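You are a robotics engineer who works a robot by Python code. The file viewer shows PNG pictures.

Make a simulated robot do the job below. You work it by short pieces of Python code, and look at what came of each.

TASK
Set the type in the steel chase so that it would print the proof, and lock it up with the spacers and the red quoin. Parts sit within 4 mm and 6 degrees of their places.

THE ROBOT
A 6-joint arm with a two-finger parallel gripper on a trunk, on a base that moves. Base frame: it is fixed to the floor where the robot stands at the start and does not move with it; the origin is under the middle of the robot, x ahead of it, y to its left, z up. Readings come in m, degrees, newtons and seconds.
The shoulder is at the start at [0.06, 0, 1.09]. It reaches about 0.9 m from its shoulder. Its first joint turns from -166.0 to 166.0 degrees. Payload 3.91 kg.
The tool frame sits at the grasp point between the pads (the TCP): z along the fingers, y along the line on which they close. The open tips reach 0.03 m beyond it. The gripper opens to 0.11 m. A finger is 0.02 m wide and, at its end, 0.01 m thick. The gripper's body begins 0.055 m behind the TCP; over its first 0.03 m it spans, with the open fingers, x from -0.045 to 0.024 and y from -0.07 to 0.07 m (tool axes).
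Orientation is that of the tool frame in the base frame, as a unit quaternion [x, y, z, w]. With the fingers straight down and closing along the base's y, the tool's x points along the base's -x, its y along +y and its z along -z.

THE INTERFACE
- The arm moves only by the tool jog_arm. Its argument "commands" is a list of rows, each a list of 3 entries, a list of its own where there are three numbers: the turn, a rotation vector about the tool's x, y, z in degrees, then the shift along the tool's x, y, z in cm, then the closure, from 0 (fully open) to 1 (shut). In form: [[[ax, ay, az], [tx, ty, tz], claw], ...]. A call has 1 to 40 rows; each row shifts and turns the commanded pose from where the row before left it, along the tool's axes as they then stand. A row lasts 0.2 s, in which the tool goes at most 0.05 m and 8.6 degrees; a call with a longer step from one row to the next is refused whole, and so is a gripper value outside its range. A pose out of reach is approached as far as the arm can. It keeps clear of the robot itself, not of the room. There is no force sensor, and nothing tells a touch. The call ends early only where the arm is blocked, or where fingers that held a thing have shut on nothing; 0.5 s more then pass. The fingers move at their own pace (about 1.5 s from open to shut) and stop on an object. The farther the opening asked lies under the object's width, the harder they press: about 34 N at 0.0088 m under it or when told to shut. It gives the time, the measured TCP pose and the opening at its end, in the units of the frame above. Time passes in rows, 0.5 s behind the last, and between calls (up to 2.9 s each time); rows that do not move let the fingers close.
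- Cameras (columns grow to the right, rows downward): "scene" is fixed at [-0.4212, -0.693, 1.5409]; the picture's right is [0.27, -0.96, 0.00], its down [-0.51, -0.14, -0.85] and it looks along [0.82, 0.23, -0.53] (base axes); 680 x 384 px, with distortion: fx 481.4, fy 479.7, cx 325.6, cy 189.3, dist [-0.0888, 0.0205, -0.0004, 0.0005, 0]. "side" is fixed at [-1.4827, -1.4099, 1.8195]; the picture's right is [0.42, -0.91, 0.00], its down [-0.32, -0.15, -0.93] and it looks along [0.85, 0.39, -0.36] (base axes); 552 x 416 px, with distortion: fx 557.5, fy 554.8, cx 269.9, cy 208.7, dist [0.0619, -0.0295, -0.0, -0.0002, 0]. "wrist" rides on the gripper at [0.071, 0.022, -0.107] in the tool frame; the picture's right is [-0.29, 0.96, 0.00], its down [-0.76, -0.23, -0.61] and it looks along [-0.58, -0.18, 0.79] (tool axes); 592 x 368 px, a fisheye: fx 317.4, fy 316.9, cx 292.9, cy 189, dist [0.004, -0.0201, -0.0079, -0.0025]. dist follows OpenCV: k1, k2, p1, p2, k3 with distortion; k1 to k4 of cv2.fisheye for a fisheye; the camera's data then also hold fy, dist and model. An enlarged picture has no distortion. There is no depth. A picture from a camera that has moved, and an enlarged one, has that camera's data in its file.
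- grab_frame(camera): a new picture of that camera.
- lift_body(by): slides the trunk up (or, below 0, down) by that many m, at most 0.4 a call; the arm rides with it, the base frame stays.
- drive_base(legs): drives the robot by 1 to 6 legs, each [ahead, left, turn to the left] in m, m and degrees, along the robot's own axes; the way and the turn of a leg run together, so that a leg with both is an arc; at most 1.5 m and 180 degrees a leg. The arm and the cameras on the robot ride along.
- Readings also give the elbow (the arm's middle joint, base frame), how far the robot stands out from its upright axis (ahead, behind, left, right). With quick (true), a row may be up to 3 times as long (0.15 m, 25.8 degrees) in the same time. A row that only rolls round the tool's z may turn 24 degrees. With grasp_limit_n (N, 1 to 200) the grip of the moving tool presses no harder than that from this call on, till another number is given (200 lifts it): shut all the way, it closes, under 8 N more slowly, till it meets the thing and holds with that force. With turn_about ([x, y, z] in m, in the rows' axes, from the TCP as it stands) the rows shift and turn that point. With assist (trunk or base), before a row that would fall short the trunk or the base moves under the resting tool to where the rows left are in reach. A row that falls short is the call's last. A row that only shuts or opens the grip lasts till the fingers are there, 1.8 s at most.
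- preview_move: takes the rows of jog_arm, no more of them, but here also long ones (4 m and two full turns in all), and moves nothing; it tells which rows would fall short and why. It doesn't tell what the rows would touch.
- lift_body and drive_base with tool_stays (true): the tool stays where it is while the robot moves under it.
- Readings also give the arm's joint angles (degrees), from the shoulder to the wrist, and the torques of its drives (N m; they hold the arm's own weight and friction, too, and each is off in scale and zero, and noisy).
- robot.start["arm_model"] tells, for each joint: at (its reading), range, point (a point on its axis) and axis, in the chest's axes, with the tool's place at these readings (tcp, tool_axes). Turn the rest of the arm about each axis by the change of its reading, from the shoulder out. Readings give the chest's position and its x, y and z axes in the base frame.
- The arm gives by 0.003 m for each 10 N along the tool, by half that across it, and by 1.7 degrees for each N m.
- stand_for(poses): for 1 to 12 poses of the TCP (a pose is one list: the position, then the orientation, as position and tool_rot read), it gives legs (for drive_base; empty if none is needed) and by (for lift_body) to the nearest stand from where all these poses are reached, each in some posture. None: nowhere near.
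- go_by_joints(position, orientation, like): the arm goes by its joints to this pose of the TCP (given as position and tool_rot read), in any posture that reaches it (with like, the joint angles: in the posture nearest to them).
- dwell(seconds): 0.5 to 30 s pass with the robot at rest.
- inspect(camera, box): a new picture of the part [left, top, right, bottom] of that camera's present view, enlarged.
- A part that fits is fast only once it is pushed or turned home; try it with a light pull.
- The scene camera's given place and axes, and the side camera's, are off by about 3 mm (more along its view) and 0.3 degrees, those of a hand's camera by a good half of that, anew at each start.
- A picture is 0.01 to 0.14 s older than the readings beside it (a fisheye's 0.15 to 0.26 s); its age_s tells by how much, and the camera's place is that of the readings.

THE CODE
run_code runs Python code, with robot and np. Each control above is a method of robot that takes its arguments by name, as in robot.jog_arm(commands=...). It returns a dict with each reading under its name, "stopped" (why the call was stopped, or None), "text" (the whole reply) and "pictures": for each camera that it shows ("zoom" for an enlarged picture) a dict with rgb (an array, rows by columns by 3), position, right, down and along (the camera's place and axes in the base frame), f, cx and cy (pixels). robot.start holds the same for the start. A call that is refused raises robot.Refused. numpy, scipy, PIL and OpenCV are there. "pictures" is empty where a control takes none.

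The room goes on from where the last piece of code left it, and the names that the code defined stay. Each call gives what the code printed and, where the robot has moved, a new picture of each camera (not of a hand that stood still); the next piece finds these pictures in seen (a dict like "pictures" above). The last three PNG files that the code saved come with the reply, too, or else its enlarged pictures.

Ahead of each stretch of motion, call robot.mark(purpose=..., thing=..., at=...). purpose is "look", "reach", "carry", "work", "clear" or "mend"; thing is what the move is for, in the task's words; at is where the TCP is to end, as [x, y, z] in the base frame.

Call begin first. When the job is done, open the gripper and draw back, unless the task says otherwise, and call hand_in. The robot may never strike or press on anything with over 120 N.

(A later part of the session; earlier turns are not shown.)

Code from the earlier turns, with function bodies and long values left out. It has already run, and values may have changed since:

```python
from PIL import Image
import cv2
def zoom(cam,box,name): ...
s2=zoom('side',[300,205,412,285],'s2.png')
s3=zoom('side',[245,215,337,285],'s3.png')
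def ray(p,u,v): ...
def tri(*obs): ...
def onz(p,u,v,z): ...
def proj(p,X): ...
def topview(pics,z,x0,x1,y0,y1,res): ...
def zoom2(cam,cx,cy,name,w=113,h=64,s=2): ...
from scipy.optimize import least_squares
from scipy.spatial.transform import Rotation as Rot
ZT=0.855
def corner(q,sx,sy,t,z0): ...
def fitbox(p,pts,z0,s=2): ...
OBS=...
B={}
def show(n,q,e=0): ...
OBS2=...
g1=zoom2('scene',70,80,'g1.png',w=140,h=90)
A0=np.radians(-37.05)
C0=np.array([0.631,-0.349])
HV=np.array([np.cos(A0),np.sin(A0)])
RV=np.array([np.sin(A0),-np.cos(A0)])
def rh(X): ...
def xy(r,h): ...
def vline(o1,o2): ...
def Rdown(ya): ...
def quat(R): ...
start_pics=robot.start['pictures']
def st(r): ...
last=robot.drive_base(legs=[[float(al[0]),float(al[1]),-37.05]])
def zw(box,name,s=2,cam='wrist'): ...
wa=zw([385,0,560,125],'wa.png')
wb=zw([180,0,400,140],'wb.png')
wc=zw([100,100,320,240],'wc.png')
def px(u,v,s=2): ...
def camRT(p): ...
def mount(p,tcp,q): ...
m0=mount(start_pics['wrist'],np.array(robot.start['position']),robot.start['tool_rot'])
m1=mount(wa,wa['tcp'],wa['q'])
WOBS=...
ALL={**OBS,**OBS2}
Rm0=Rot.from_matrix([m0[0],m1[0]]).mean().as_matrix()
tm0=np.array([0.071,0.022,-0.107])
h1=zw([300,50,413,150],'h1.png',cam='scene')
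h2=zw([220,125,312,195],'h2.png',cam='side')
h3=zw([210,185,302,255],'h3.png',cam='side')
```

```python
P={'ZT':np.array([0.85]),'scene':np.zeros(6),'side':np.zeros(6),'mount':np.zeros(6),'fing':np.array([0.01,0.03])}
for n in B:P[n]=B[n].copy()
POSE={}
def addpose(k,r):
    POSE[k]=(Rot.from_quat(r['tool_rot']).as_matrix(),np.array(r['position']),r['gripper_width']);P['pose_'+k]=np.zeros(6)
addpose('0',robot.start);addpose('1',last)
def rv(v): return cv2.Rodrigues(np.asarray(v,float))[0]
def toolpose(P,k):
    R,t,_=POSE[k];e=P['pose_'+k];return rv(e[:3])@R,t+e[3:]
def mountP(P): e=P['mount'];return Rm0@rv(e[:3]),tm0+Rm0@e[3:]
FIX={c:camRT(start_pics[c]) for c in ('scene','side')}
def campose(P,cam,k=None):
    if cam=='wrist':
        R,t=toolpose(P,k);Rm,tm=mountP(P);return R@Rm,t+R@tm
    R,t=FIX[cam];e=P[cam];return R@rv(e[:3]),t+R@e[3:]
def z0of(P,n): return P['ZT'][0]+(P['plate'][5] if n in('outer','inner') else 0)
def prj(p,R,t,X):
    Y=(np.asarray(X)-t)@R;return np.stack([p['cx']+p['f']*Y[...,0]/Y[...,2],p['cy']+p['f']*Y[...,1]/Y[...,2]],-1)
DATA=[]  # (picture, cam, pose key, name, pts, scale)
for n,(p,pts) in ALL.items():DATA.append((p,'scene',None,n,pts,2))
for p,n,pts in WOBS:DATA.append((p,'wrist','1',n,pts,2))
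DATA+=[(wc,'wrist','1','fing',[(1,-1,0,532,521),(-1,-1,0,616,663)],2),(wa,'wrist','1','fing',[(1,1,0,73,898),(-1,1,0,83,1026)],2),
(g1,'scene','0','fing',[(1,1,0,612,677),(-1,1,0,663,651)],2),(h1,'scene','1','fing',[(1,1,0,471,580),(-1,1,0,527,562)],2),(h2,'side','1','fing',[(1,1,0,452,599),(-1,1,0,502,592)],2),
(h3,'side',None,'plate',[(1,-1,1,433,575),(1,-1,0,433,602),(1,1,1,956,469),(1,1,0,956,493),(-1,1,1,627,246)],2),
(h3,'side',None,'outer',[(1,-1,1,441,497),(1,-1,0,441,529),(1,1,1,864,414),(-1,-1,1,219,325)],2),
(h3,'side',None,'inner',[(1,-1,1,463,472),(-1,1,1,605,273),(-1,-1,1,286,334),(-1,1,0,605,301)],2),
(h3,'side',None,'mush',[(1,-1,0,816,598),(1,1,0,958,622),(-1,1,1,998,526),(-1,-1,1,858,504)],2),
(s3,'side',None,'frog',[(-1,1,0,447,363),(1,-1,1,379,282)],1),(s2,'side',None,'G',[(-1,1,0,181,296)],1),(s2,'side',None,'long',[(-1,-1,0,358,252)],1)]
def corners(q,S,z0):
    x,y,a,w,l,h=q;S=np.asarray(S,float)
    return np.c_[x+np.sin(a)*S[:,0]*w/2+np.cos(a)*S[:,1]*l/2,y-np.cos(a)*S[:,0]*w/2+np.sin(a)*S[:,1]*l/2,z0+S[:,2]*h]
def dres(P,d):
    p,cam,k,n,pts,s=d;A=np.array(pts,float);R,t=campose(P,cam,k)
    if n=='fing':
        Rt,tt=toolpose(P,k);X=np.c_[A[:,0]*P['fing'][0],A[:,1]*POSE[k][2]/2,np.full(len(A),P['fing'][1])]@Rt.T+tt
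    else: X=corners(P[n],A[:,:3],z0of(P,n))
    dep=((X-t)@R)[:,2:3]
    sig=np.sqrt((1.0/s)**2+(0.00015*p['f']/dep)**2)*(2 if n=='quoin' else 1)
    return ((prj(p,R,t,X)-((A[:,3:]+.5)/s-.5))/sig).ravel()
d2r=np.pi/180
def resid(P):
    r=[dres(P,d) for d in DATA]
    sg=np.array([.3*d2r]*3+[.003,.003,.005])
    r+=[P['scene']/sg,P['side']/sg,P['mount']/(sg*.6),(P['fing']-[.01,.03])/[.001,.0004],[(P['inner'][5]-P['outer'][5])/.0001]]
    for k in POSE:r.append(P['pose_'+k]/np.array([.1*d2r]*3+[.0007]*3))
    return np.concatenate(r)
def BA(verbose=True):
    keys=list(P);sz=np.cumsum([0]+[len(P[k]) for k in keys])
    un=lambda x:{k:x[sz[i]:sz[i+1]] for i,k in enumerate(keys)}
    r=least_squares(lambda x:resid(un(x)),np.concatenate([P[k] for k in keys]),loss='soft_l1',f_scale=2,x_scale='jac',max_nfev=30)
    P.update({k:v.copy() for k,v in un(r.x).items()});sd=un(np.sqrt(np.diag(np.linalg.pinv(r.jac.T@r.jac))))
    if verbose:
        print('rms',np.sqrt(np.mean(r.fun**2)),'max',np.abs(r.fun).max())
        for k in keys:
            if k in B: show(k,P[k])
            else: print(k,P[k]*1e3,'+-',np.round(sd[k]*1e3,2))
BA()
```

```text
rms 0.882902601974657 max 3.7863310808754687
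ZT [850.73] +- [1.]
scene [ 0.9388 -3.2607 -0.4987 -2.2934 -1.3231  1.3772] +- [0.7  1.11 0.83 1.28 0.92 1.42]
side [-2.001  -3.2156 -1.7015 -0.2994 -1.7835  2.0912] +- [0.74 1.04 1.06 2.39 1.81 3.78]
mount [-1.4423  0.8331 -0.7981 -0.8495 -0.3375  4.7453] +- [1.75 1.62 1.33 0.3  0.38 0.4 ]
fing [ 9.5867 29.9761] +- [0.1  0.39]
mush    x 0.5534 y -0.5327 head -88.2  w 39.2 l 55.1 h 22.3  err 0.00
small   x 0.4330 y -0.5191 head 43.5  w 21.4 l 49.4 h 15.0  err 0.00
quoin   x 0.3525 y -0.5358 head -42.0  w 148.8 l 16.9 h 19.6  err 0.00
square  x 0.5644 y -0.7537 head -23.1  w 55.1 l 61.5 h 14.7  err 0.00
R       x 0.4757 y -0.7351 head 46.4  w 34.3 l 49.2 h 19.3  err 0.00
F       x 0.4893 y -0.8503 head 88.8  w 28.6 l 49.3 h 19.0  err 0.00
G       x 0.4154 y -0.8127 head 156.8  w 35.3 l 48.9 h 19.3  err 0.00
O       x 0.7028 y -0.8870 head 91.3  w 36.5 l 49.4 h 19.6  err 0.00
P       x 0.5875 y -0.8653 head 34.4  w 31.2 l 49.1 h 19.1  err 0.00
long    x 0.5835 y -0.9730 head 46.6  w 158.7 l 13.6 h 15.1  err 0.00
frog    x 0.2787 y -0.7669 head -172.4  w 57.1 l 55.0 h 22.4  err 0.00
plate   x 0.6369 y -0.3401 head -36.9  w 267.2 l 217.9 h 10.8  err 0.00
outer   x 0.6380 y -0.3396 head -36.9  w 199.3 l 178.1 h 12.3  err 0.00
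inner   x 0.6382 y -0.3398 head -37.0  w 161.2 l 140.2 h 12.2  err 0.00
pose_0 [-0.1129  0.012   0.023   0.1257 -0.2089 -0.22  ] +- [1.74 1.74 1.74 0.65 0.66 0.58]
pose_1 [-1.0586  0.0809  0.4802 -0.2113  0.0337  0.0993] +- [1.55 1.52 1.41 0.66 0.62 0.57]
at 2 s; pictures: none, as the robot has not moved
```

```python
def setframe():
    global A0,C0,HV,RV,ZT,ZF
    A0=(P['outer'][2]+P['inner'][2])/2;C0=(P['outer'][:2]+P['inner'][:2])/2
    HV=np.array([np.cos(A0),np.sin(A0)]);RV=np.array([np.sin(A0),-np.cos(A0)]);ZT=P['ZT'][0];ZF=ZT+P['plate'][5]
setframe()
def sprof(u,a=0.3):
    u=np.clip(u,0,1);v=1/(1-a)
    return np.where(u<a,v*u*u/(2*a),np.where(u>1-a,1-v*(1-u)**2/(2*a),v*(u-a/2)))
def yaw_of(R): return np.degrees(np.arctan2(R[1,1],R[0,1]))
CMD={'p':np.array(last['position']),'R':Rdown(yaw_of(Rot.from_quat(last['tool_rot']).as_matrix())),'g':0.0}
claw=lambda w:float(np.clip(1-w/0.11,0,1))
def plan(subs,grips=(),start=None):
    # subs: (t0,T,dpos,dyaw or world rotvec in deg); grips: (t,closure)
    c=start or CMD
    T=max([s[0]+s[1] for s in subs]+[0.2]);n=int(np.ceil(T/0.2-1e-6))
    p,R,g=c['p'].copy(),c['R'].copy(),c['g'];rows=[];path=[]
    for i in range(1,n+1):
        t=i*.2;p2=c['p'].copy();R2=c['R'].copy()
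        for t0,Ti,dp,dy in subs:
            s=float(sprof((t-t0)/Ti,min(0.5,0.5/Ti)));p2=p2+np.array(dp,float)*s
            R2=rv(np.radians([0,0,dy] if np.isscalar(dy) else dy)*s)@R2
        for tg,gg in grips:
            if t>tg+1e-6:g=gg
        rows.append([np.degrees(Rot.from_matrix(R.T@R2).as_rotvec()).tolist(),(R.T@(p2-p)*100).tolist(),g])
        p,R=p2,R2;path.append(np.r_[rh(p),yaw_of(R),g])
    assert max(np.linalg.norm(r[0]) for r in rows)<=8.6 and max(np.linalg.norm(r[1]) for r in rows)<=5,(max(np.linalg.norm(r[0]) for r in rows),max(np.linalg.norm(r[1]) for r in rows))
    return rows,{'p':p,'R':R,'g':g},np.array(path)
LOG=[]
def run(rows,end,**kw):
    global last
    last=robot.jog_arm(commands=rows,**kw);CMD.update(end)
    R=Rot.from_quat(last['tool_rot']).as_matrix()
    LOG.append((dict(CMD),last))
    print('t %.1f stopped %s open %.1f'%(last['clock'],last['stopped'],last['gripper_width']*1e3),'pos',np.array(last['position']),'meas-cmd mm',np.round((np.array(last['position'])-CMD['p'])*1e3,1),'rot',np.round(np.degrees(Rot.from_matrix(R@CMD['R'].T).as_rotvec()),2),'q',last['joint angles'],'tau',last['joint torques'],'chest z',last['chest position'][2])
    return last
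def mark(purpose,thing,at): robot.mark(purpose=purpose,thing=thing,at=[round(float(v),4) for v in at])
wrap=lambda a:(a+180)%360-180
q=P['mush'];tg=np.r_[q[:2],ZT+0.0225+0.018+0.03];d=tg-CMD['p']
rows,end,path=plan([(0,1.6,[d[0],d[1],0],wrap(np.degrees(q[2])+180-yaw_of(CMD['R']))),(0,2.0,[0,0,d[2]],0)],[(0.2,claw(0.075))])
print(robot.preview_move(commands=rows)['text'])
mark('reach','mushroom picture block',tg)
run(rows,end);print(last['text'])
```

```text
every row is in reach
t 5.4 stopped None open 74.6 pos [ 0.5534 -0.5358  0.9201] meas-cmd mm [ 0.  -3.1 -1.1] rot [ 0.12 -0.11 -0.04] q [-18.0, 42.1, 0.0, 91.8, 0.3, 46.0, -21.3] tau [0.9, -16.89, 0.21, -4.35, 0.04, 0.1, -0.03] chest z 1.0911
clock: 5.4
position: [0.5534, -0.5358, 0.9201]
tool_rot: [-0.015, 1.0, 0.001, 0.001]
gripper_width: 0.0746
joint angles: [-18.0, 42.1, 0.0, 91.8, 0.3, 46.0, -21.3]
joint torques: [0.9, -16.89, 0.21, -4.35, 0.04, 0.1, -0.03]
elbow: [0.3438, -0.4598, 1.3814]
joints allow a turn about the tool's z of: [190.0, -150.0]
trunk travel left (down, up): [-0.53, 0.06]
robot x, y, heading: [0.0864, -0.3525, -37.1]
stands out: [0.537, 0.296, 0.296, 0.296]
chest position: [0.088, -0.353, 1.0911]
chest axes: [[0.7954, -0.6061, -0.0007], [0.6061, 0.7954, -0.0007], [0.001, 0.0001, 1.0]]
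at 5 s; pictures: scene, wrist, side
```

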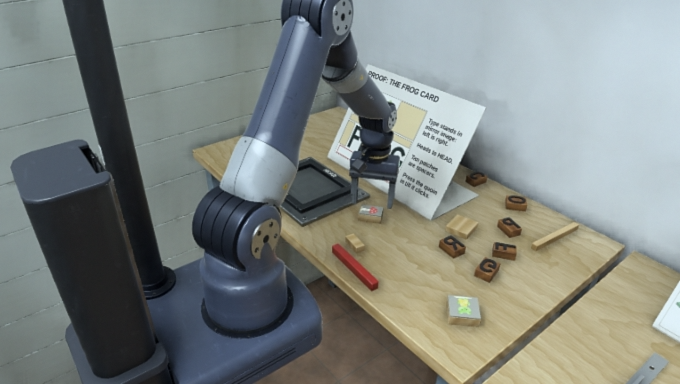

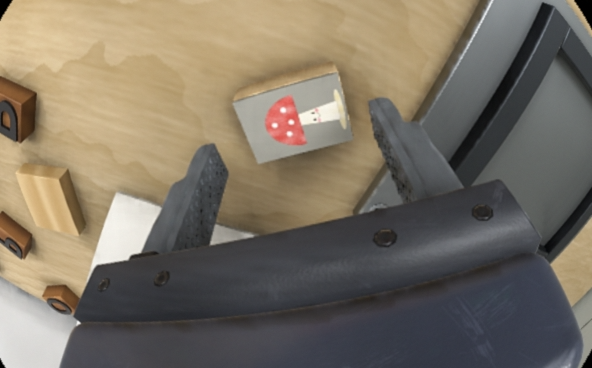

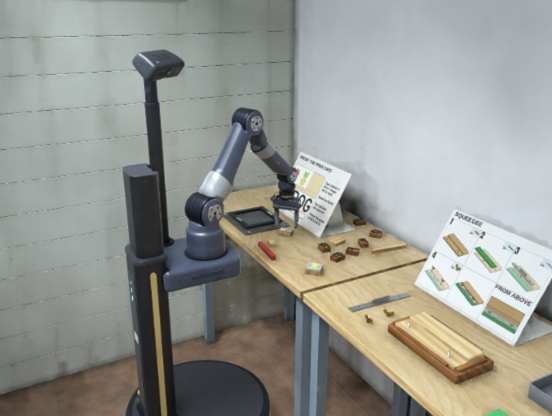

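```python
addpose('2',last)
wd=zw([185,45,405,200],'wd.png');we=zw([400,0,592,190],'we.png');h4=zw([320,170,433,234],'h4.png',cam='scene')
print({k:v for k,v in wd.items() if k!='rgb'});print(mount(wd,wd['tcp'],wd['q']))
```

```text
{'position': array([ 0.4821, -0.5153,  1.0274]), 'right': array([0.2607, 0.9654, 0.004 ]), 'down': array([ 0.7659, -0.2093,  0.6079]), 'along': array([ 0.5877, -0.1554, -0.794 ]), 'f': 758.1, 'cx': 289.7, 'cy': 476.5, 'age_s': 0.186, 'tcp': array([ 0.5534, -0.5358,  0.9201]), 'q': array([-0.015,  1.   ,  0.001,  0.001]), 'gw': 0.0746}
(array([[-0.2895, -0.7605, -0.5812],
       [ 0.9572, -0.231 , -0.1745],
       [-0.0015, -0.6068,  0.7948]]), array([ 0.0704,  0.0228, -0.1074]))
at 5 s; pictures: wd.png, we.png, h4.png
```

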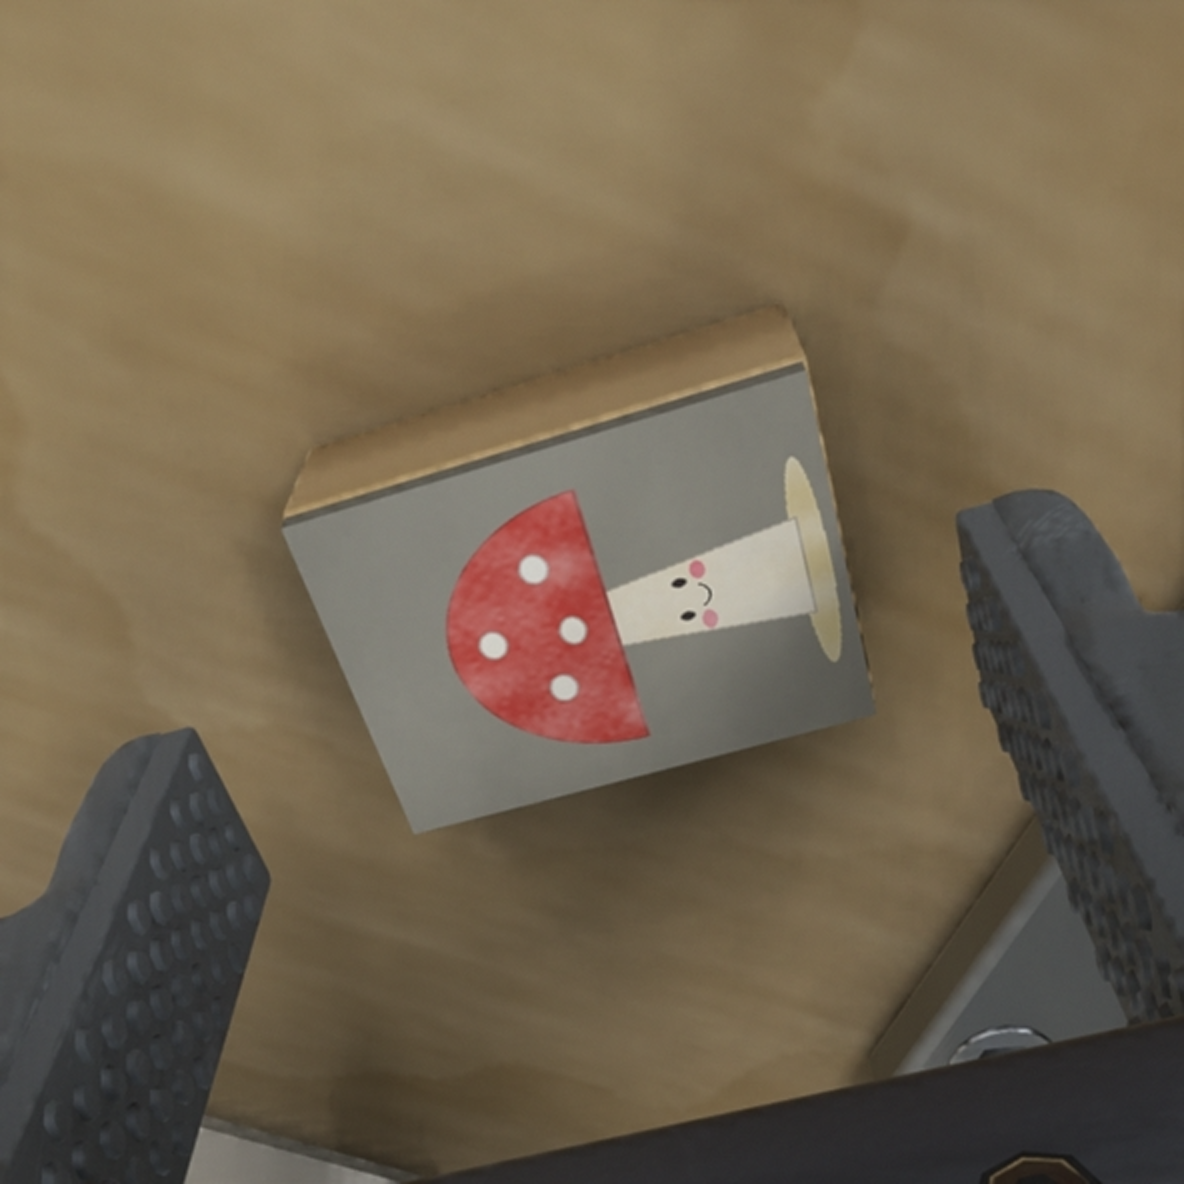

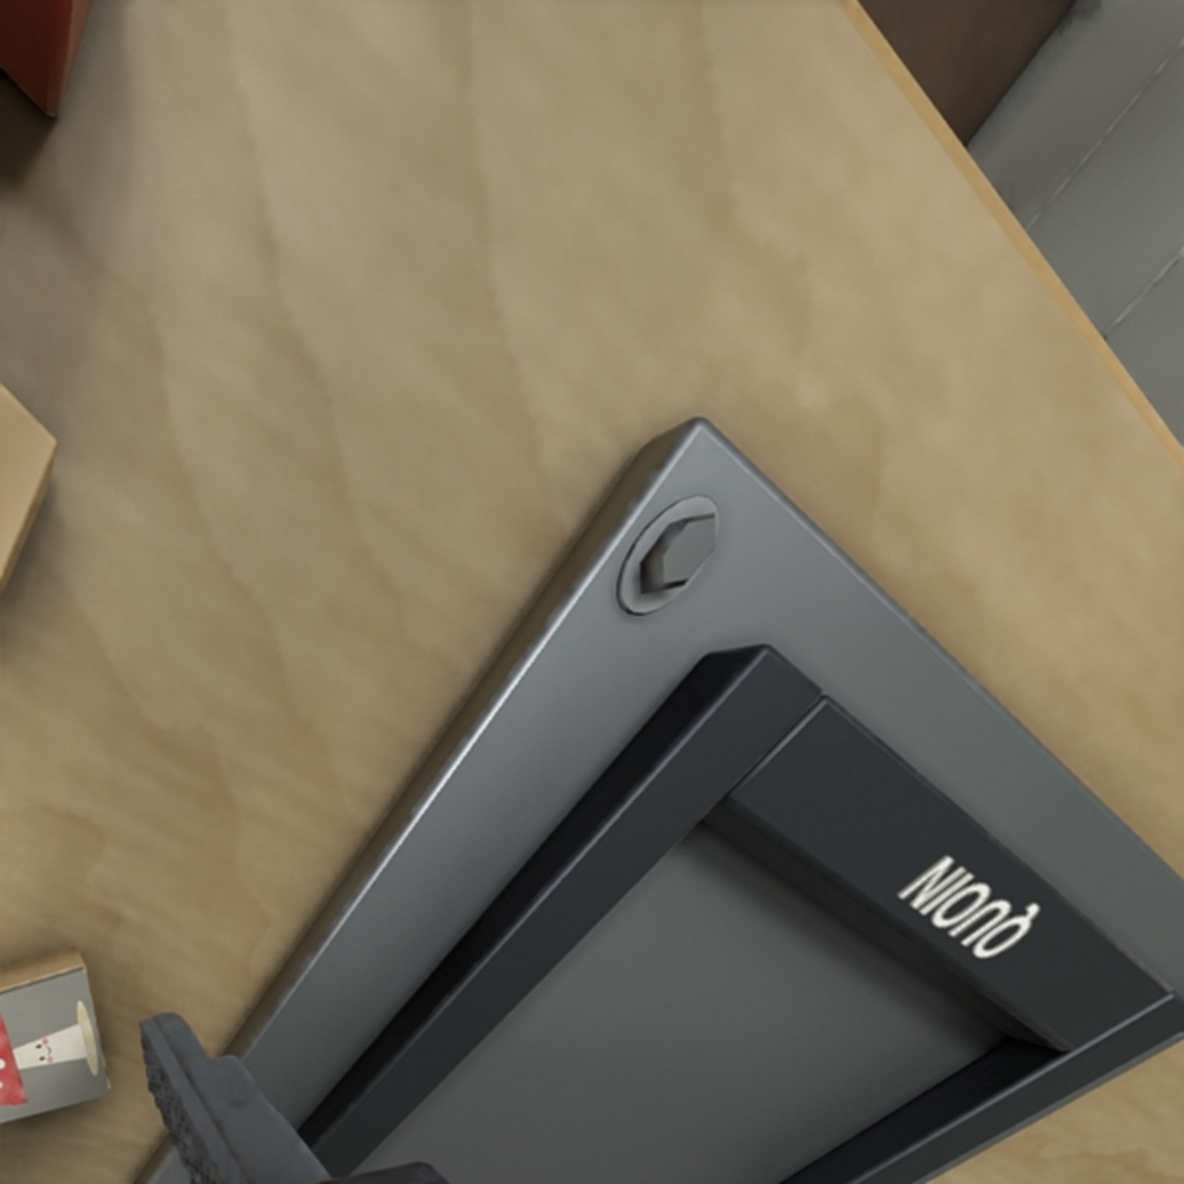

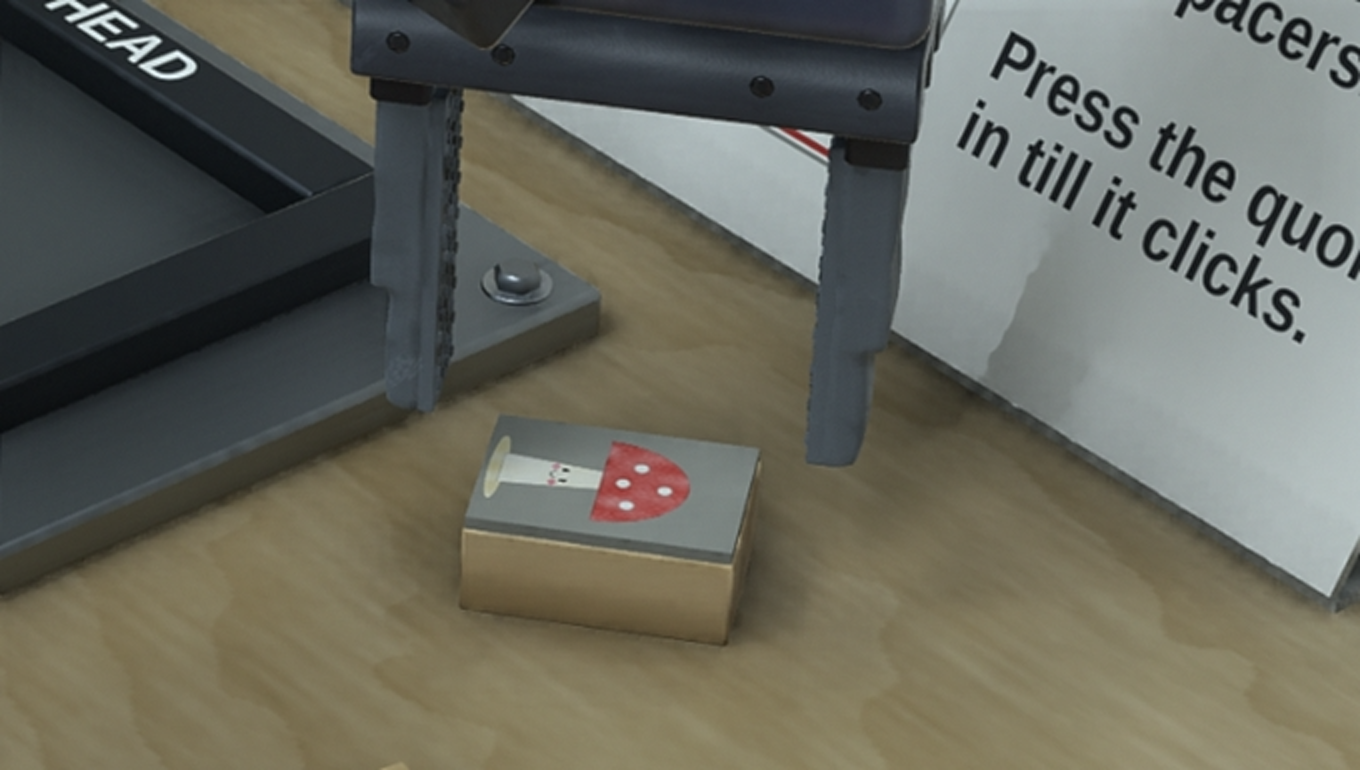

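```python
P['fing']=np.array([0.0096,0.03,0.0003]);P['inset']=np.array([0.0005])
def cornersP(P,n,S,q=None,z0=None):
    q=P[n] if q is None else q;S=np.array(S,float)
    if n in('mush','frog'):
        top=S[:,2]>0.99
        S[:,0]*=1-top*2*P['inset'][0]/q[3];S[:,1]*=1-top*2*P['inset'][0]/q[4]
    return corners(q,S,z0of(P,n) if z0 is None else z0)
def dres(P,d):
    p,cam,k,n,pts,s=d;A=np.array(pts,float);R,t=campose(P,cam,k)
    if n=='fing':
        Rt,tt=toolpose(P,k);X=np.c_[A[:,0]*P['fing'][0],A[:,1]*(POSE[k][2]/2+P['fing'][2]),np.full(len(A),P['fing'][1])]@Rt.T+tt
    else: X=cornersP(P,n,A[:,:3])
    dep=((X-t)@R)[:,2:3]
    sig=np.sqrt((1.0/s)**2+((0.0003 if n in('plate','outer','inner','fing') else 0.00012)*p['f']/dep)**2)*(2 if n=='quoin' else 1)
    return ((prj(p,R,t,X)-((A[:,3:]+.5)/s-.5))/sig).ravel()
def resid(P):
    r=[dres(P,d) for d in DATA]
    sg=np.array([.3*d2r]*3+[.003,.003,.005])
    r+=[P['scene']/sg,P['side']/sg,P['mount']/(sg*.6),(P['fing']-[.01,.03,.0003])/[.001,.0003,.0005],[(P['inner'][5]-P['outer'][5])/.0001],(P['inset']-.0005)/.0003]
    for k in POSE:r.append(P['pose_'+k]/np.array([.1*d2r]*3+[.001]*3))
    return np.concatenate(r)
DATA+=[(wd,'wrist','2','mush',[(1,1,1,283,528),(1,-1,1,805,371),(-1,-1,1,874,713),(-1,1,1,415,834),(1,1,0,309,450),(1,-1,0,787,303)],2),
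(wd,'wrist','2','fing',[(1,-1,0,193,726),(-1,-1,0,271,880),(1,1,0,955,513)],2),
(wd,'wrist','2','plate',[(1,1,0,868,1055)],2),
(we,'wrist','2','plate',[(1,-1,1,701,415)],2),(we,'wrist','2','outer',[(1,-1,1,768,643),(1,-1,0,703,655)],2),(we,'wrist','2','inner',[(1,-1,1,726,796),(-1,-1,1,1066,1051)],2),
(we,'wrist','2','small',[(1,1,1,57,442)],2),
(h4,'scene','2','fing',[(1,1,0,434,412),(1,-1,0,806,463)],2)]
BA()
for d in DATA[-8:]:print(d[3],dres(P,d))
print(toolpose(P,'2')[1],CMD['p'])
```

```text
rms 6.48814938721985 max 117.22522947213974
ZT [850.9875] +- [0.84]
scene [ 1.4298 -2.0721  0.1232 -3.1992 -0.5702 -0.6497] +- [0.78 1.15 0.87 1.41 1.01 1.59]
side [-1.3541 -2.8791 -1.0273 -0.6183 -0.1725  0.2739] +- [0.78 1.05 1.15 2.47 1.89 3.58]
mount [-1.3674  1.6633 -0.2451 -0.9744 -0.2713  3.8092] +- [1.68 1.56 1.39 0.28 0.34 0.5 ]
fing [ 9.6084 29.978   0.6286] +- [0.12 0.3  0.17]
mush    x 0.5529 y -0.5336 head -88.4  w 39.6 l 55.4 h 22.1  err 0.00
small   x 0.4318 y -0.5196 head 43.8  w 21.1 l 49.4 h 15.3  err 0.00
quoin   x 0.3515 y -0.5364 head -42.1  w 148.9 l 16.9 h 19.6  err 0.00
square  x 0.5632 y -0.7548 head -23.1  w 55.1 l 61.6 h 14.7  err 0.00
R       x 0.4745 y -0.7361 head 46.3  w 34.3 l 49.2 h 19.3  err 0.00
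F       x 0.4880 y -0.8513 head 88.7  w 28.6 l 49.4 h 19.0  err 0.00
G       x 0.4140 y -0.8136 head 156.7  w 35.3 l 49.0 h 19.3  err 0.00
O       x 0.7018 y -0.8884 head 91.2  w 36.6 l 49.4 h 19.6  err 0.00
P       x 0.5863 y -0.8664 head 34.3  w 31.2 l 49.2 h 19.1  err 0.00
long    x 0.5822 y -0.9743 head 46.5  w 158.9 l 13.6 h 15.1  err 0.00
frog    x 0.2772 y -0.7676 head -172.5  w 57.6 l 55.4 h 22.4  err 0.00
plate   x 0.6365 y -0.3409 head -37.0  w 267.8 l 217.8 h 10.9  err 0.00
outer   x 0.6371 y -0.3405 head -37.0  w 199.5 l 178.2 h 12.6  err 0.00
inner   x 0.6373 y -0.3406 head -37.1  w 161.4 l 140.4 h 12.6  err 0.00
pose_0 [-0.0282 -0.007  -0.0143  0.3113 -0.2811 -0.0158] +- [1.74 1.74 1.74 0.9  0.92 0.76]
pose_1 [-1.438   1.3232 -0.8223 -0.7709 -0.9984  0.1241] +- [1.53 1.49 1.29 0.71 0.74 0.62]
pose_2 [ 3.0003 -0.7291  1.8636  0.5141  0.8693 -0.1902] +- [1.66 1.63 1.44 0.78 0.76 0.71]
inset [0.293] +- [0.07]
mush [-0.1468 -0.905   1.5629 -1.3151  1.8827 -0.2364  0.3084 -1.2392 -0.3844  0.1363 -1.8748  0.1644]
fing [ 0.0918  0.049   0.29   -0.6363 -0.1581 -0.125 ]
plate [0.9752 1.2231]
plate [ 1.123  -1.2416]
outer [ 0.3756  1.3248  0.4028 -0.0379]
inner [-1.5534  1.3405  0.3212  0.1867]
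small [-50.1619 117.2252]
fing [ 0.2167  0.5681 -1.5374  0.3147]
[ 0.5539 -0.5349  0.9199] [ 0.5534 -0.5327  0.9212]
at 5 s; pictures: none, as the robot has not moved
```

```python
DATA[:]=[d for d in DATA if not (d[0] is we and d[3]=='small')]
BA(False);setframe()
for n in ['mush','small','inner','plate']:show(n,P[n])
print(ZT,ZF)
def sync(k):
    R,t=toolpose(P,k);print('true-cmd',(t-CMD['p'])*1e3,'yaw',wrap(yaw_of(R)-yaw_of(CMD['R'])));CMD['p']=t.copy()
sync('2')
def griprow(g): return [[[0,0,0],[0,0,0],g]]
q=P['mush'];tg=np.r_[q[:2],ZT+0.014+0.03];d=tg-CMD['p']
rows,end,_=plan([(0,0.4,[d[0],d[1],0],wrap(np.degrees(q[2])+180-yaw_of(CMD['R']))),(0,0.8,[0,0,d[2]],0)])
rows+=griprow(1.0);end['g']=1.0
mark('reach','mushroom picture block',tg)
run(rows,end,grasp_limit_n=20)
if 0.05<last['gripper_width']<0.057:
    tg=np.r_[xy(0.0803-0.0198-0.0025,0.0698-0.0277-0.0025),ZF+0.018+0.014+0.03];d=tg-CMD['p']
    rows,end,path=plan([(0,0.8,[0,0,0.045],0),(0.4,1.8,[d[0],d[1],0],wrap(np.degrees(A0)+180-yaw_of(CMD['R']))),(1.8,0.6,[0,0,d[2]-0.045],0)])
    mark('carry','mushroom picture block',tg-[0,0,0.018])
    run(rows,end)
    wf=zw([185,45,405,200],'wf.png');wg=zw([130,0,592,250],'wg.png');h5=zw([260,150,373,214],'h5.png',cam='scene')
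```

```text
mush    x 0.5529 y -0.5335 head -88.4  w 39.7 l 55.5 h 22.2  err 0.00
small   x 0.4322 y -0.5197 head 43.4  w 21.4 l 49.5 h 15.0  err 0.00
inner   x 0.6374 y -0.3405 head -37.2  w 161.5 l 140.3 h 12.5  err 0.00
plate   x 0.6366 y -0.3408 head -37.0  w 267.8 l 217.9 h 11.1  err 0.00
0.850782890363557 0.8618960612999451
true-cmd [ 0.3503 -2.0694 -1.1891] yaw -0.009469395464833497
t 7.7 stopped None open 55.2 pos [ 0.5525 -0.5328  0.8951] meas-cmd mm [-0.4  0.7  0.3] rot [0.23 0.23 0.27] q [-18.2, 45.3, 0.0, 92.2, 0.2, 42.7, -21.0] tau [0.63, -16.13, 0.12, -4.36, -0.16, 0.11, 0.03] chest z 1.0911
t 10.6 stopped stopped in row 12: the held thing left the tool; the commanded pose is now the measured one open 35.1 pos [ 0.6339 -0.4089  0.9258] meas-cmd mm [0.  1.7 1.9] rot [-0.05  0.1  -0.09] q [-34.9, 47.8, 0.0, 79.3, 0.1, 53.0, -55.3] tau [0.44, -18.73, 0.05, -5.6, -0.02, 0.16, 0.09] chest z 1.0911
at 12 s; pictures: scene, wrist, side, wf.png, wg.png, h5.png
```

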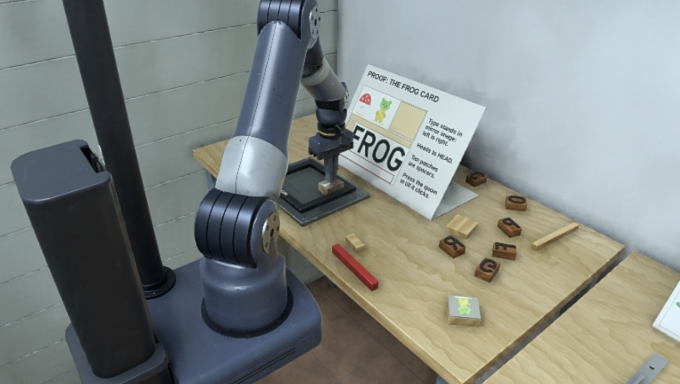

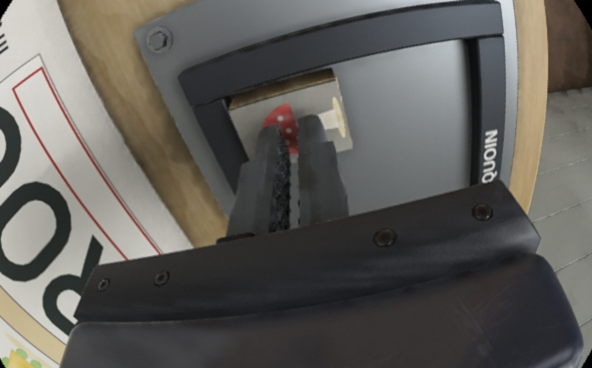

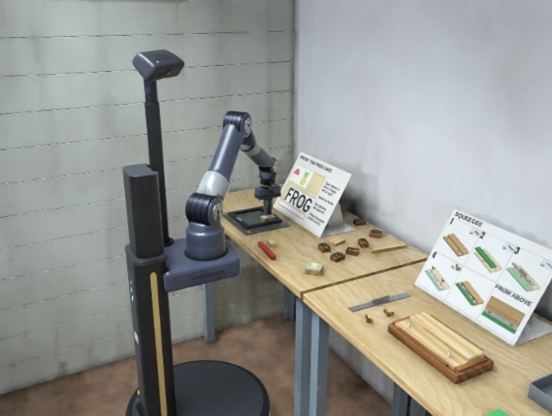

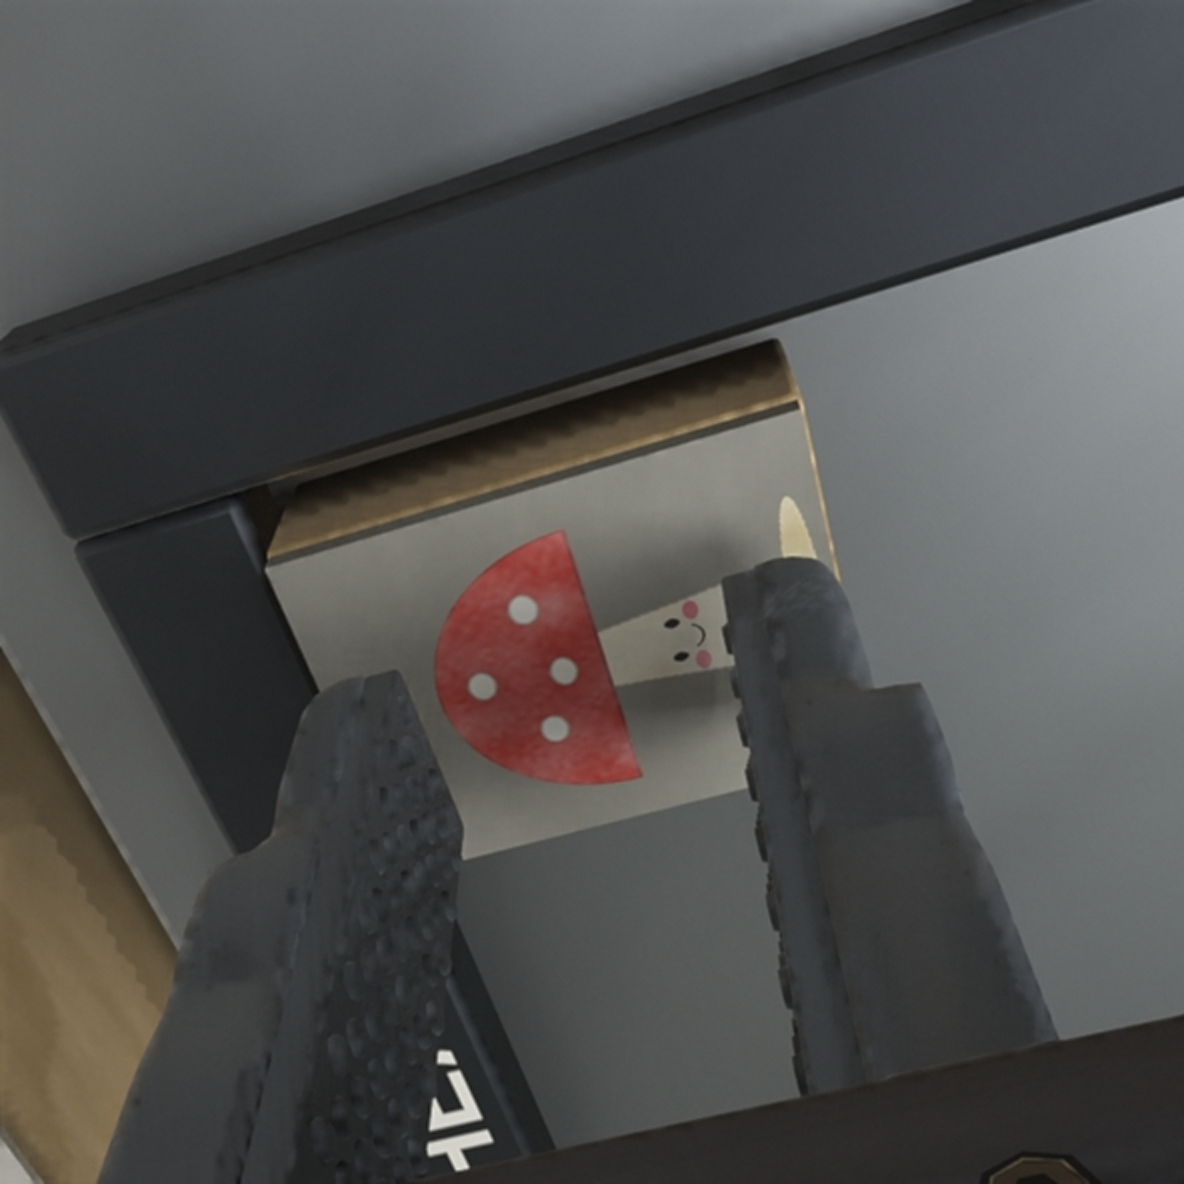

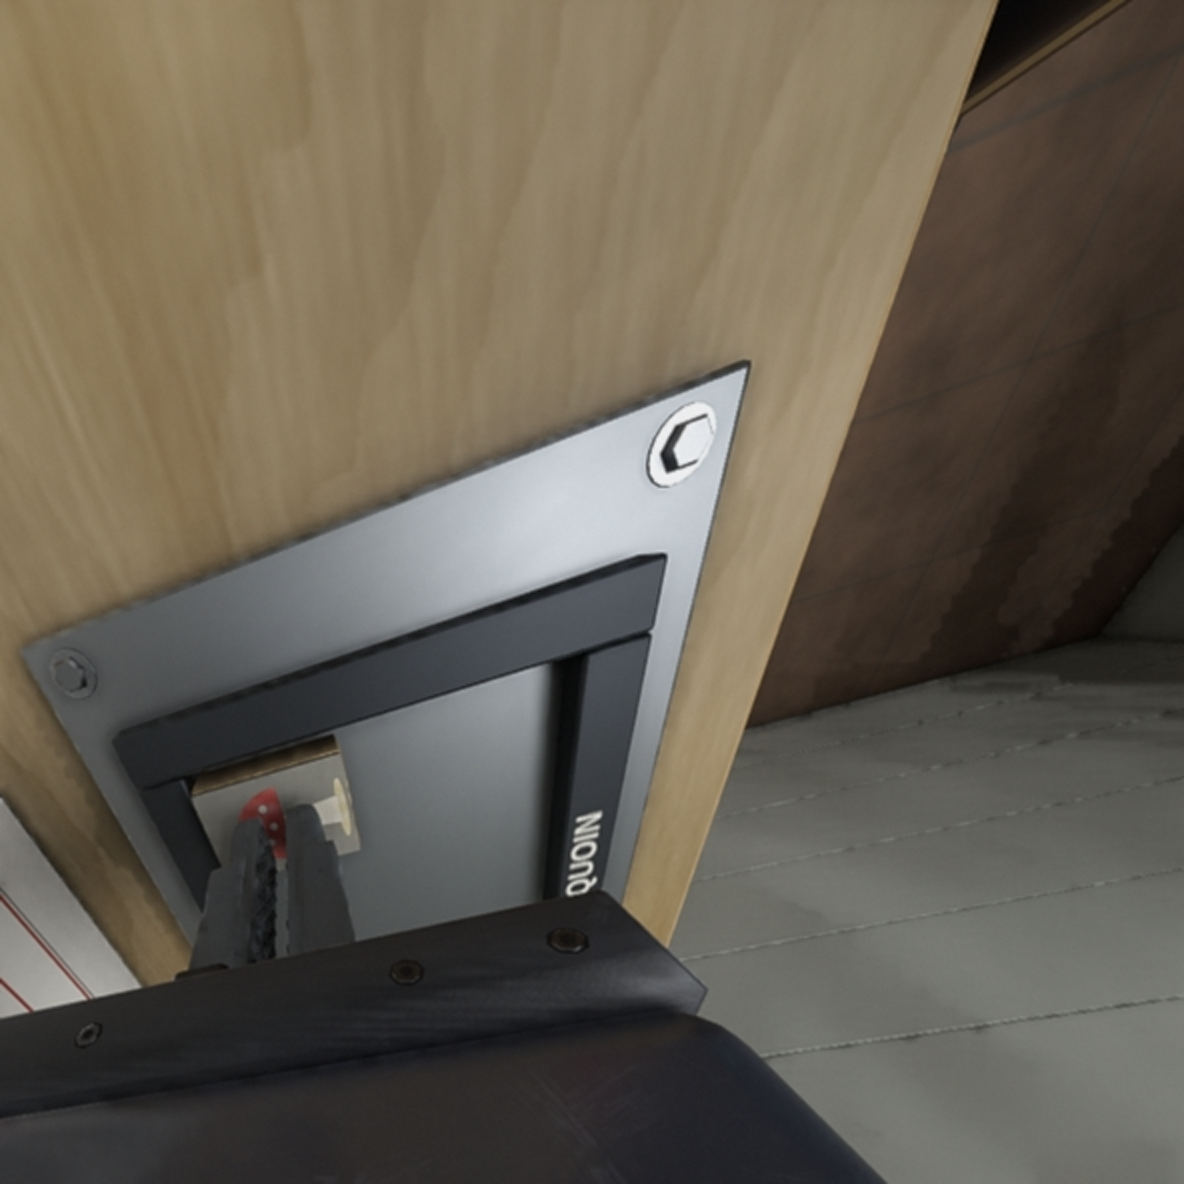

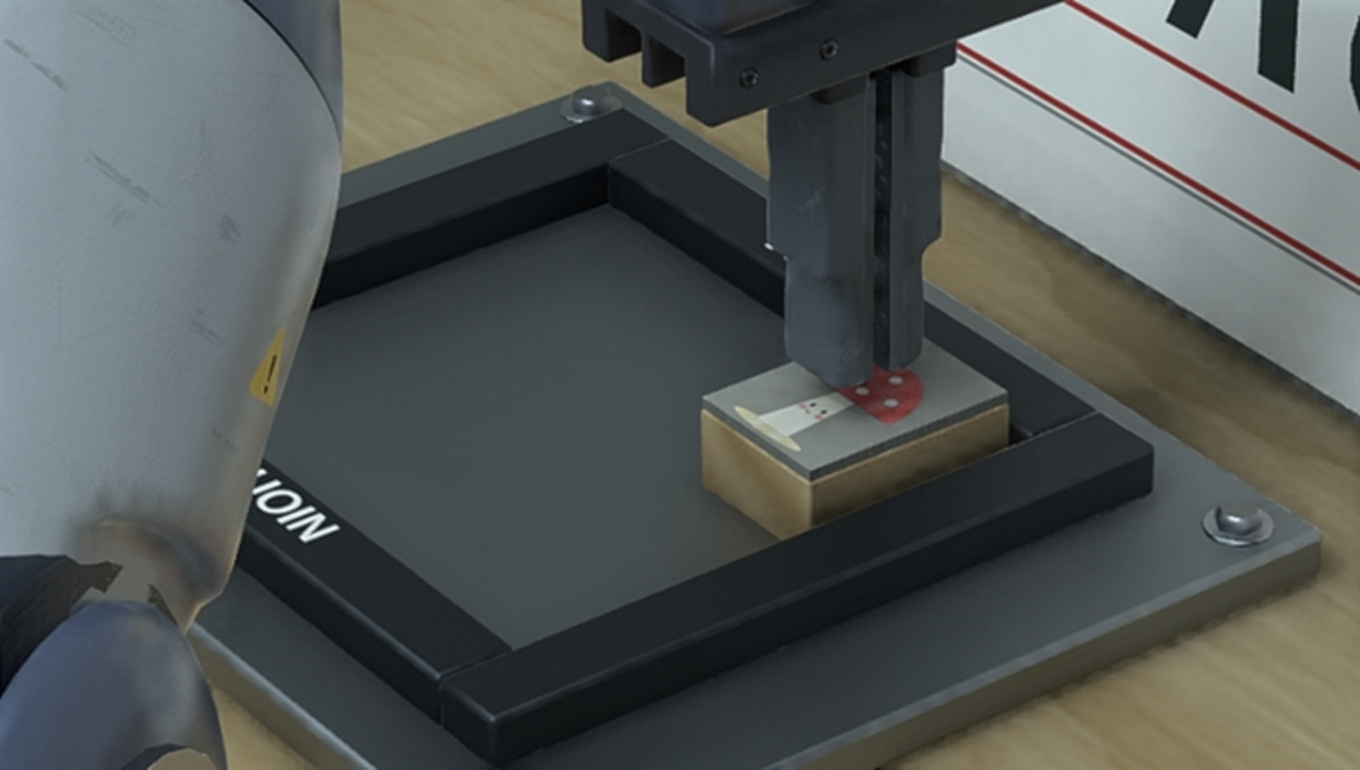

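```python
print(last['text'])
addpose('3',last)
wh=zw([130,10,390,190],'wh.png')
def dres(P,d):
    p,cam,k,n,pts,s=d;A=np.array(pts,float);R,t=campose(P,cam,k);uv=(A[:,3:]+.5)/s-.5
    if n=='fing':
        Rt,tt=toolpose(P,k);X=np.c_[A[:,0]*P['fing'][0],A[:,1]*(POSE[k][2]/2+P['fing'][2]),np.full(len(A),P['fing'][1])]@Rt.T+tt
    else: X=cornersP(P,n,np.nan_to_num(A[:,:3],nan=0.3))
    dep=((X-t)@R)[:,2:3]
    sig=np.sqrt((1.0/s)**2+((0.0003 if n in('plate','outer','inner','fing') else 0.00012)*p['f']/dep)**2)*(2 if n=='quoin' else 1)
    a=prj(p,R,t,X);e=a-uv
    ln=np.isnan(A[:,:3]).any(1)
    if ln.any():
        b=prj(p,R,t,cornersP(P,n,np.nan_to_num(A[:,:3],nan=-0.3)));dd=(b-a)[ln];dd/=np.linalg.norm(dd,axis=1)[:,None]
        e[ln]=np.c_[e[ln,0]*dd[:,1]-e[ln,1]*dd[:,0],np.zeros(ln.sum())]
    return (e/sig).ravel()
# moved parts: name@tag -> [x,y,yaw,z of bottom], size shared with the part
def cornersP(P,n,S):
    S=np.array(S,float);b=n.split('@')[0]
    if '@' in n: q=np.r_[P[n][:3],P[b][3:]];z0=P[n][3]
    else: q=P[n];z0=z0of(P,n)
    if b in('mush','frog'):
        top=S[:,2]>0.99
        S[:,0]*=1-top*2*P['inset'][0]/q[3];S[:,1]*=1-top*2*P['inset'][0]/q[4]
    if b in('inner','outer'):   # rounded top edges
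        top=S[:,2]>0.99;c=0.0003*(1 if b=='outer' else -1)
        S[:,0]*=1-top*2*c/q[3];S[:,1]*=1-top*2*c/q[4];S[:,2]*=1-0.0003/q[5]
    return corners(q,S,z0)
ONFLOOR=set()
def resid(P):
    r=[dres(P,d) for d in DATA]
    sg=np.array([.3*d2r]*3+[.003,.003,.005])
    r+=[P['scene']/sg,P['side']/sg,P['mount']/(sg*.6),(P['fing']-[.01,.03,.0003])/[.001,.0003,.0005],(P['inner']-P['outer'])[[0,1,2,5]]/.00005,(P['inset']-.0005)/.0003]
    for k in POSE:r.append(P['pose_'+k]/np.array([.13*d2r]*3+[.001]*3))
    r.append([(P[n][3]-z0of(P,'inner'))/.00005 for n in ONFLOOR])
    return np.concatenate(r)
```

```text
clock: 10.6
position: [0.6339, -0.4089, 0.9258]
tool_rot: [-0.445, 0.896, 0.0, -0.001]
gripper_width: 0.0351
joint angles: [-34.9, 47.8, 0.0, 79.3, 0.1, 53.0, -55.3]
joint torques: [0.44, -18.73, 0.05, -5.6, -0.02, 0.16, 0.09]
elbow: [0.3834, -0.4009, 1.3574]
joints allow a turn about the tool's z of: [220.0, -110.0]
trunk travel left (down, up): [-0.53, 0.06]
robot x, y, heading: [0.0864, -0.3524, -37.1]
stands out: [0.528, 0.296, 0.343, 0.296]
chest position: [0.0883, -0.3526, 1.0911]
chest axes: [[0.7954, -0.606, -0.0007], [0.606, 0.7954, -0.0012], [0.0013, 0.0005, 1.0]]
stopped in row 12: the held thing left the tool; the commanded pose is now the measured one
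at 12 s; pictures: wh.png
```

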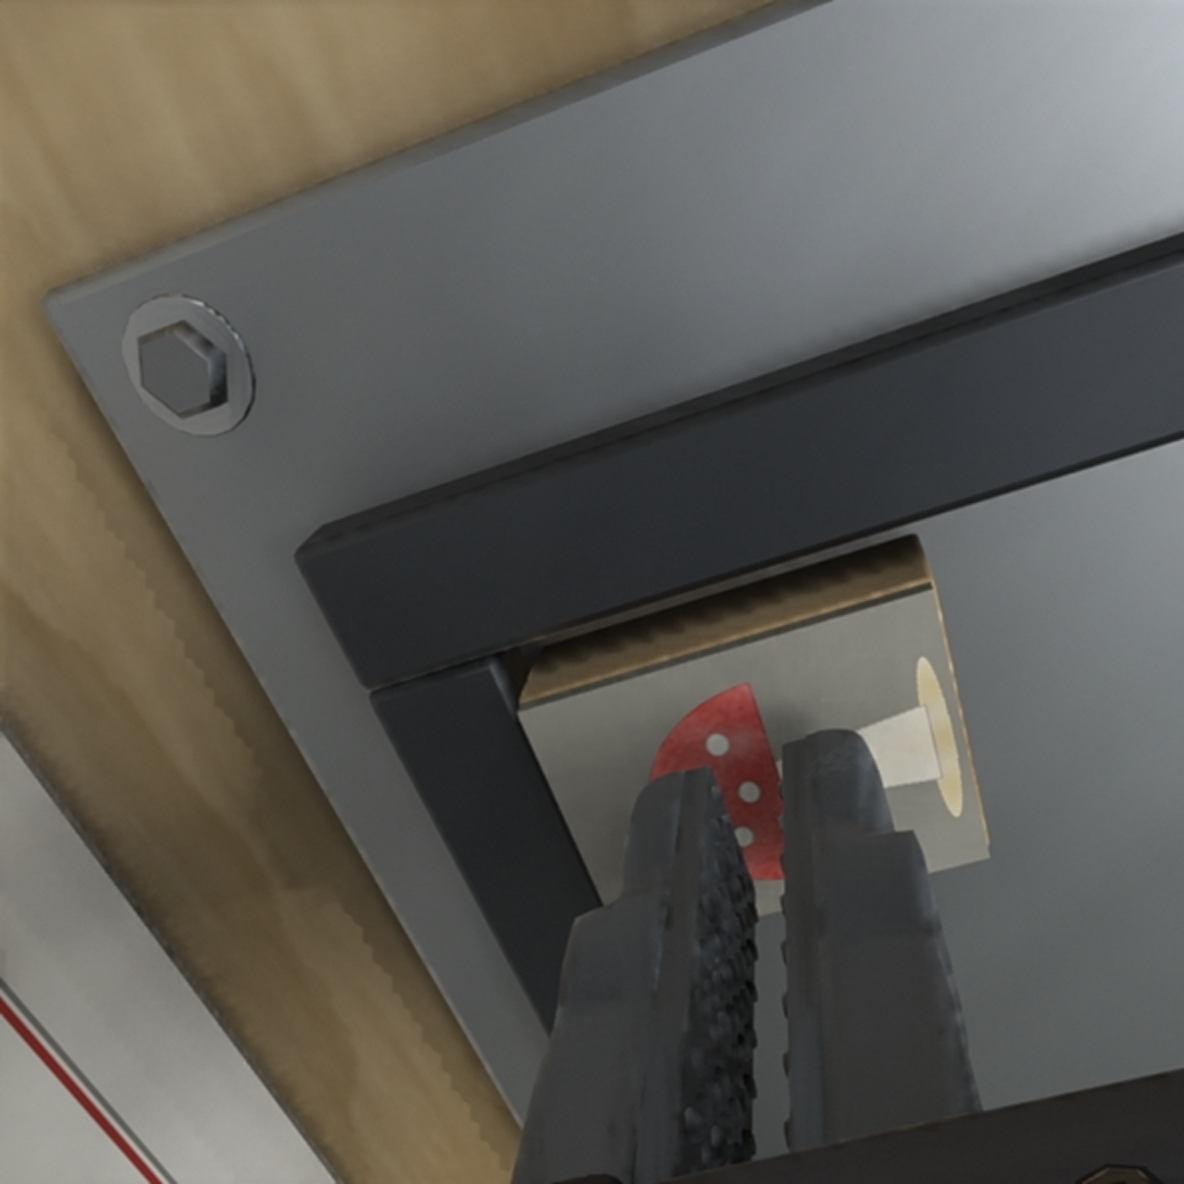

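```python
N=np.nan
P['mush@3']=np.r_[xy(0.058,0.04),A0,ZF];ONFLOOR.add('mush@3')
DATA+=[(wh,'wrist','3','mush@3',[(1,1,1,517,712),(1,-1,1,933,589),(-1,-1,1,989,857),(1,-1,0,918,534)],2),
(wh,'wrist','3','plate',[(1,1,1,42,297)],2),
(wh,'wrist','3','outer',[(1,1,1,295,556),(1,1,0,323,524),(1,N,0,1180,233),(N,1,1,547,1033)],2),
(wh,'wrist','3','inner',[(1,1,1,499,652),(1,N,1,1180,439)],2),
(wg,'wrist','3','plate',[(1,-1,1,750,362)],2),(wg,'wrist','3','outer',[(1,-1,1,667,555)],2),(wg,'wrist','3','inner',[(1,-1,1,588,653)],2),
(h5,'scene','3','mush@3',[(-1,-1,1,703,397),(1,-1,1,812,472),(1,1,1,1008,393),(-1,-1,0,703,487)],2),
(h5,'scene','3','inner',[(-1,1,0,609,204),(-1,N,0,320,308),(N,1,0,780,316),(1,N,1,600,612),(1,N,1,760,549)],2),
(h5,'scene','3','outer',[(1,1,0,1153,491),(1,N,0,800,640),(1,-1,0,496,768)],2)]
BA();setframe()
def where(n):
    q=P[n];print(n,'r,h',np.round(rh(q[:2])*1e3,1),'yaw',round(wrap(np.degrees(q[2]-A0)),2),'bottom over floor',round((q[3]-ZF)*1e3,1))
def wheretool(k):
    R,t=toolpose(P,k);tip=t+R[:,2]*0.03;print('tips r,h',np.round(rh(tip[:2])*1e3,1),'over floor',round((tip[2]-ZF)*1e3,1),'yaw',round(wrap(yaw_of(R)-np.degrees(A0)),2))
where('mush@3');wheretool('3')
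for d in DATA[-10:]:print(d[3],dres(P,d))
```

```text
rms 0.8508322594413443 max 3.785331261811502
ZT [850.6263] +- [0.73]
scene [ 1.6648 -2.2245  0.8227 -3.1321 -0.1492 -0.9017] +- [0.76 1.13 0.85 1.4  0.98 1.56]
side [-1.0265 -3.0639  0.2237 -0.276   0.7396 -0.0828] +- [0.78 1.03 1.14 2.46 1.88 3.43]
mount [ 0.0917  1.5441 -0.1588 -0.9333  0.0162  3.5207] +- [1.77 1.6  1.39 0.29 0.35 0.49]
fing [ 9.6216 29.973   0.7092] +- [0.12 0.3  0.17]
mush    x 0.5527 y -0.5334 head -88.4  w 39.7 l 55.6 h 22.4  err 0.00
small   x 0.4321 y -0.5196 head 43.4  w 21.4 l 49.5 h 15.0  err 0.00
quoin   x 0.3514 y -0.5362 head -42.1  w 149.1 l 16.9 h 19.6  err 0.00
square  x 0.5631 y -0.7547 head -23.2  w 55.2 l 61.6 h 14.7  err 0.00
R       x 0.4743 y -0.7360 head 46.3  w 34.3 l 49.3 h 19.3  err 0.00
F       x 0.4877 y -0.8513 head 88.7  w 28.7 l 49.4 h 19.0  err 0.00
G       x 0.4137 y -0.8135 head 156.6  w 35.3 l 49.0 h 19.3  err 0.00
O       x 0.7014 y -0.8884 head 91.1  w 36.6 l 49.4 h 19.6  err 0.00
P       x 0.5859 y -0.8664 head 34.3  w 31.2 l 49.2 h 19.1  err 0.00
long    x 0.5817 y -0.9742 head 46.5  w 158.8 l 13.6 h 15.1  err 0.00
frog    x 0.2769 y -0.7675 head -172.5  w 57.5 l 55.5 h 22.4  err 0.00
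plate   x 0.6365 y -0.3407 head -37.0  w 267.6 l 217.8 h 11.5  err 0.00
outer   x 0.6371 y -0.3405 head -37.1  w 200.5 l 178.6 h 12.7  err 0.00
inner   x 0.6371 y -0.3405 head -37.1  w 160.9 l 139.9 h 12.7  err 0.00
pose_0 [ 0.0339 -0.0172 -0.0332  0.3537 -0.1996  0.2272] +- [2.26 2.26 2.26 0.88 0.9  0.74]
pose_1 [-1.9769  1.2247 -1.3203 -0.5331 -1.0218 -0.1428] +- [1.68 1.65 1.36 0.6  0.65 0.55]
pose_2 [ 1.923  -1.5726  0.3731  0.1582  1.1096 -0.1565] +- [1.66 2.01 1.48 0.61 0.64 0.59]
inset [0.2875] +- [0.07]
pose_3 [-0.1016  2.6433  2.7296  0.1552 -0.168   0.1148] +- [2.08 2.34 1.72 0.66 0.63 0.6 ]
mush@3 [ 634.8951 -409.0497 -649.0714  862.1138] +- [0.7  0.63 3.45 0.74]
mush@3 r,h [56.  39.6] yaw -0.06 bottom over floor -0.0
tips r,h [56.6 38.9] over floor 33.8 yaw -179.89
mush@3 [ 1.2219 -0.4649 -0.0504 -0.2557  0.0655 -0.4215 -1.7468  0.1586]
plate [-0.1318  0.3344]
outer [ 0.884  -0.6602 -0.0941  0.8371 -1.3833  0.      0.4599  0.    ]
inner [-2.0304  0.4784 -1.1197  0.    ]
plate [ 1.3337 -1.7009]
outer [-0.1371  0.5055]
inner [-1.0653 -0.5434]
mush@3 [ 0.5035  0.8886 -1.0177 -0.1604  0.0238 -0.4411 -0.2186 -2.8746]
inner [-0.141   0.759   1.4932  0.      1.2048  0.      0.6592  0.     -0.6925  0.    ]
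outer [ 0.1621  1.0305  0.9166  0.     -0.9209  1.4595]
at 12 s; pictures: none, as the robot has not moved
```

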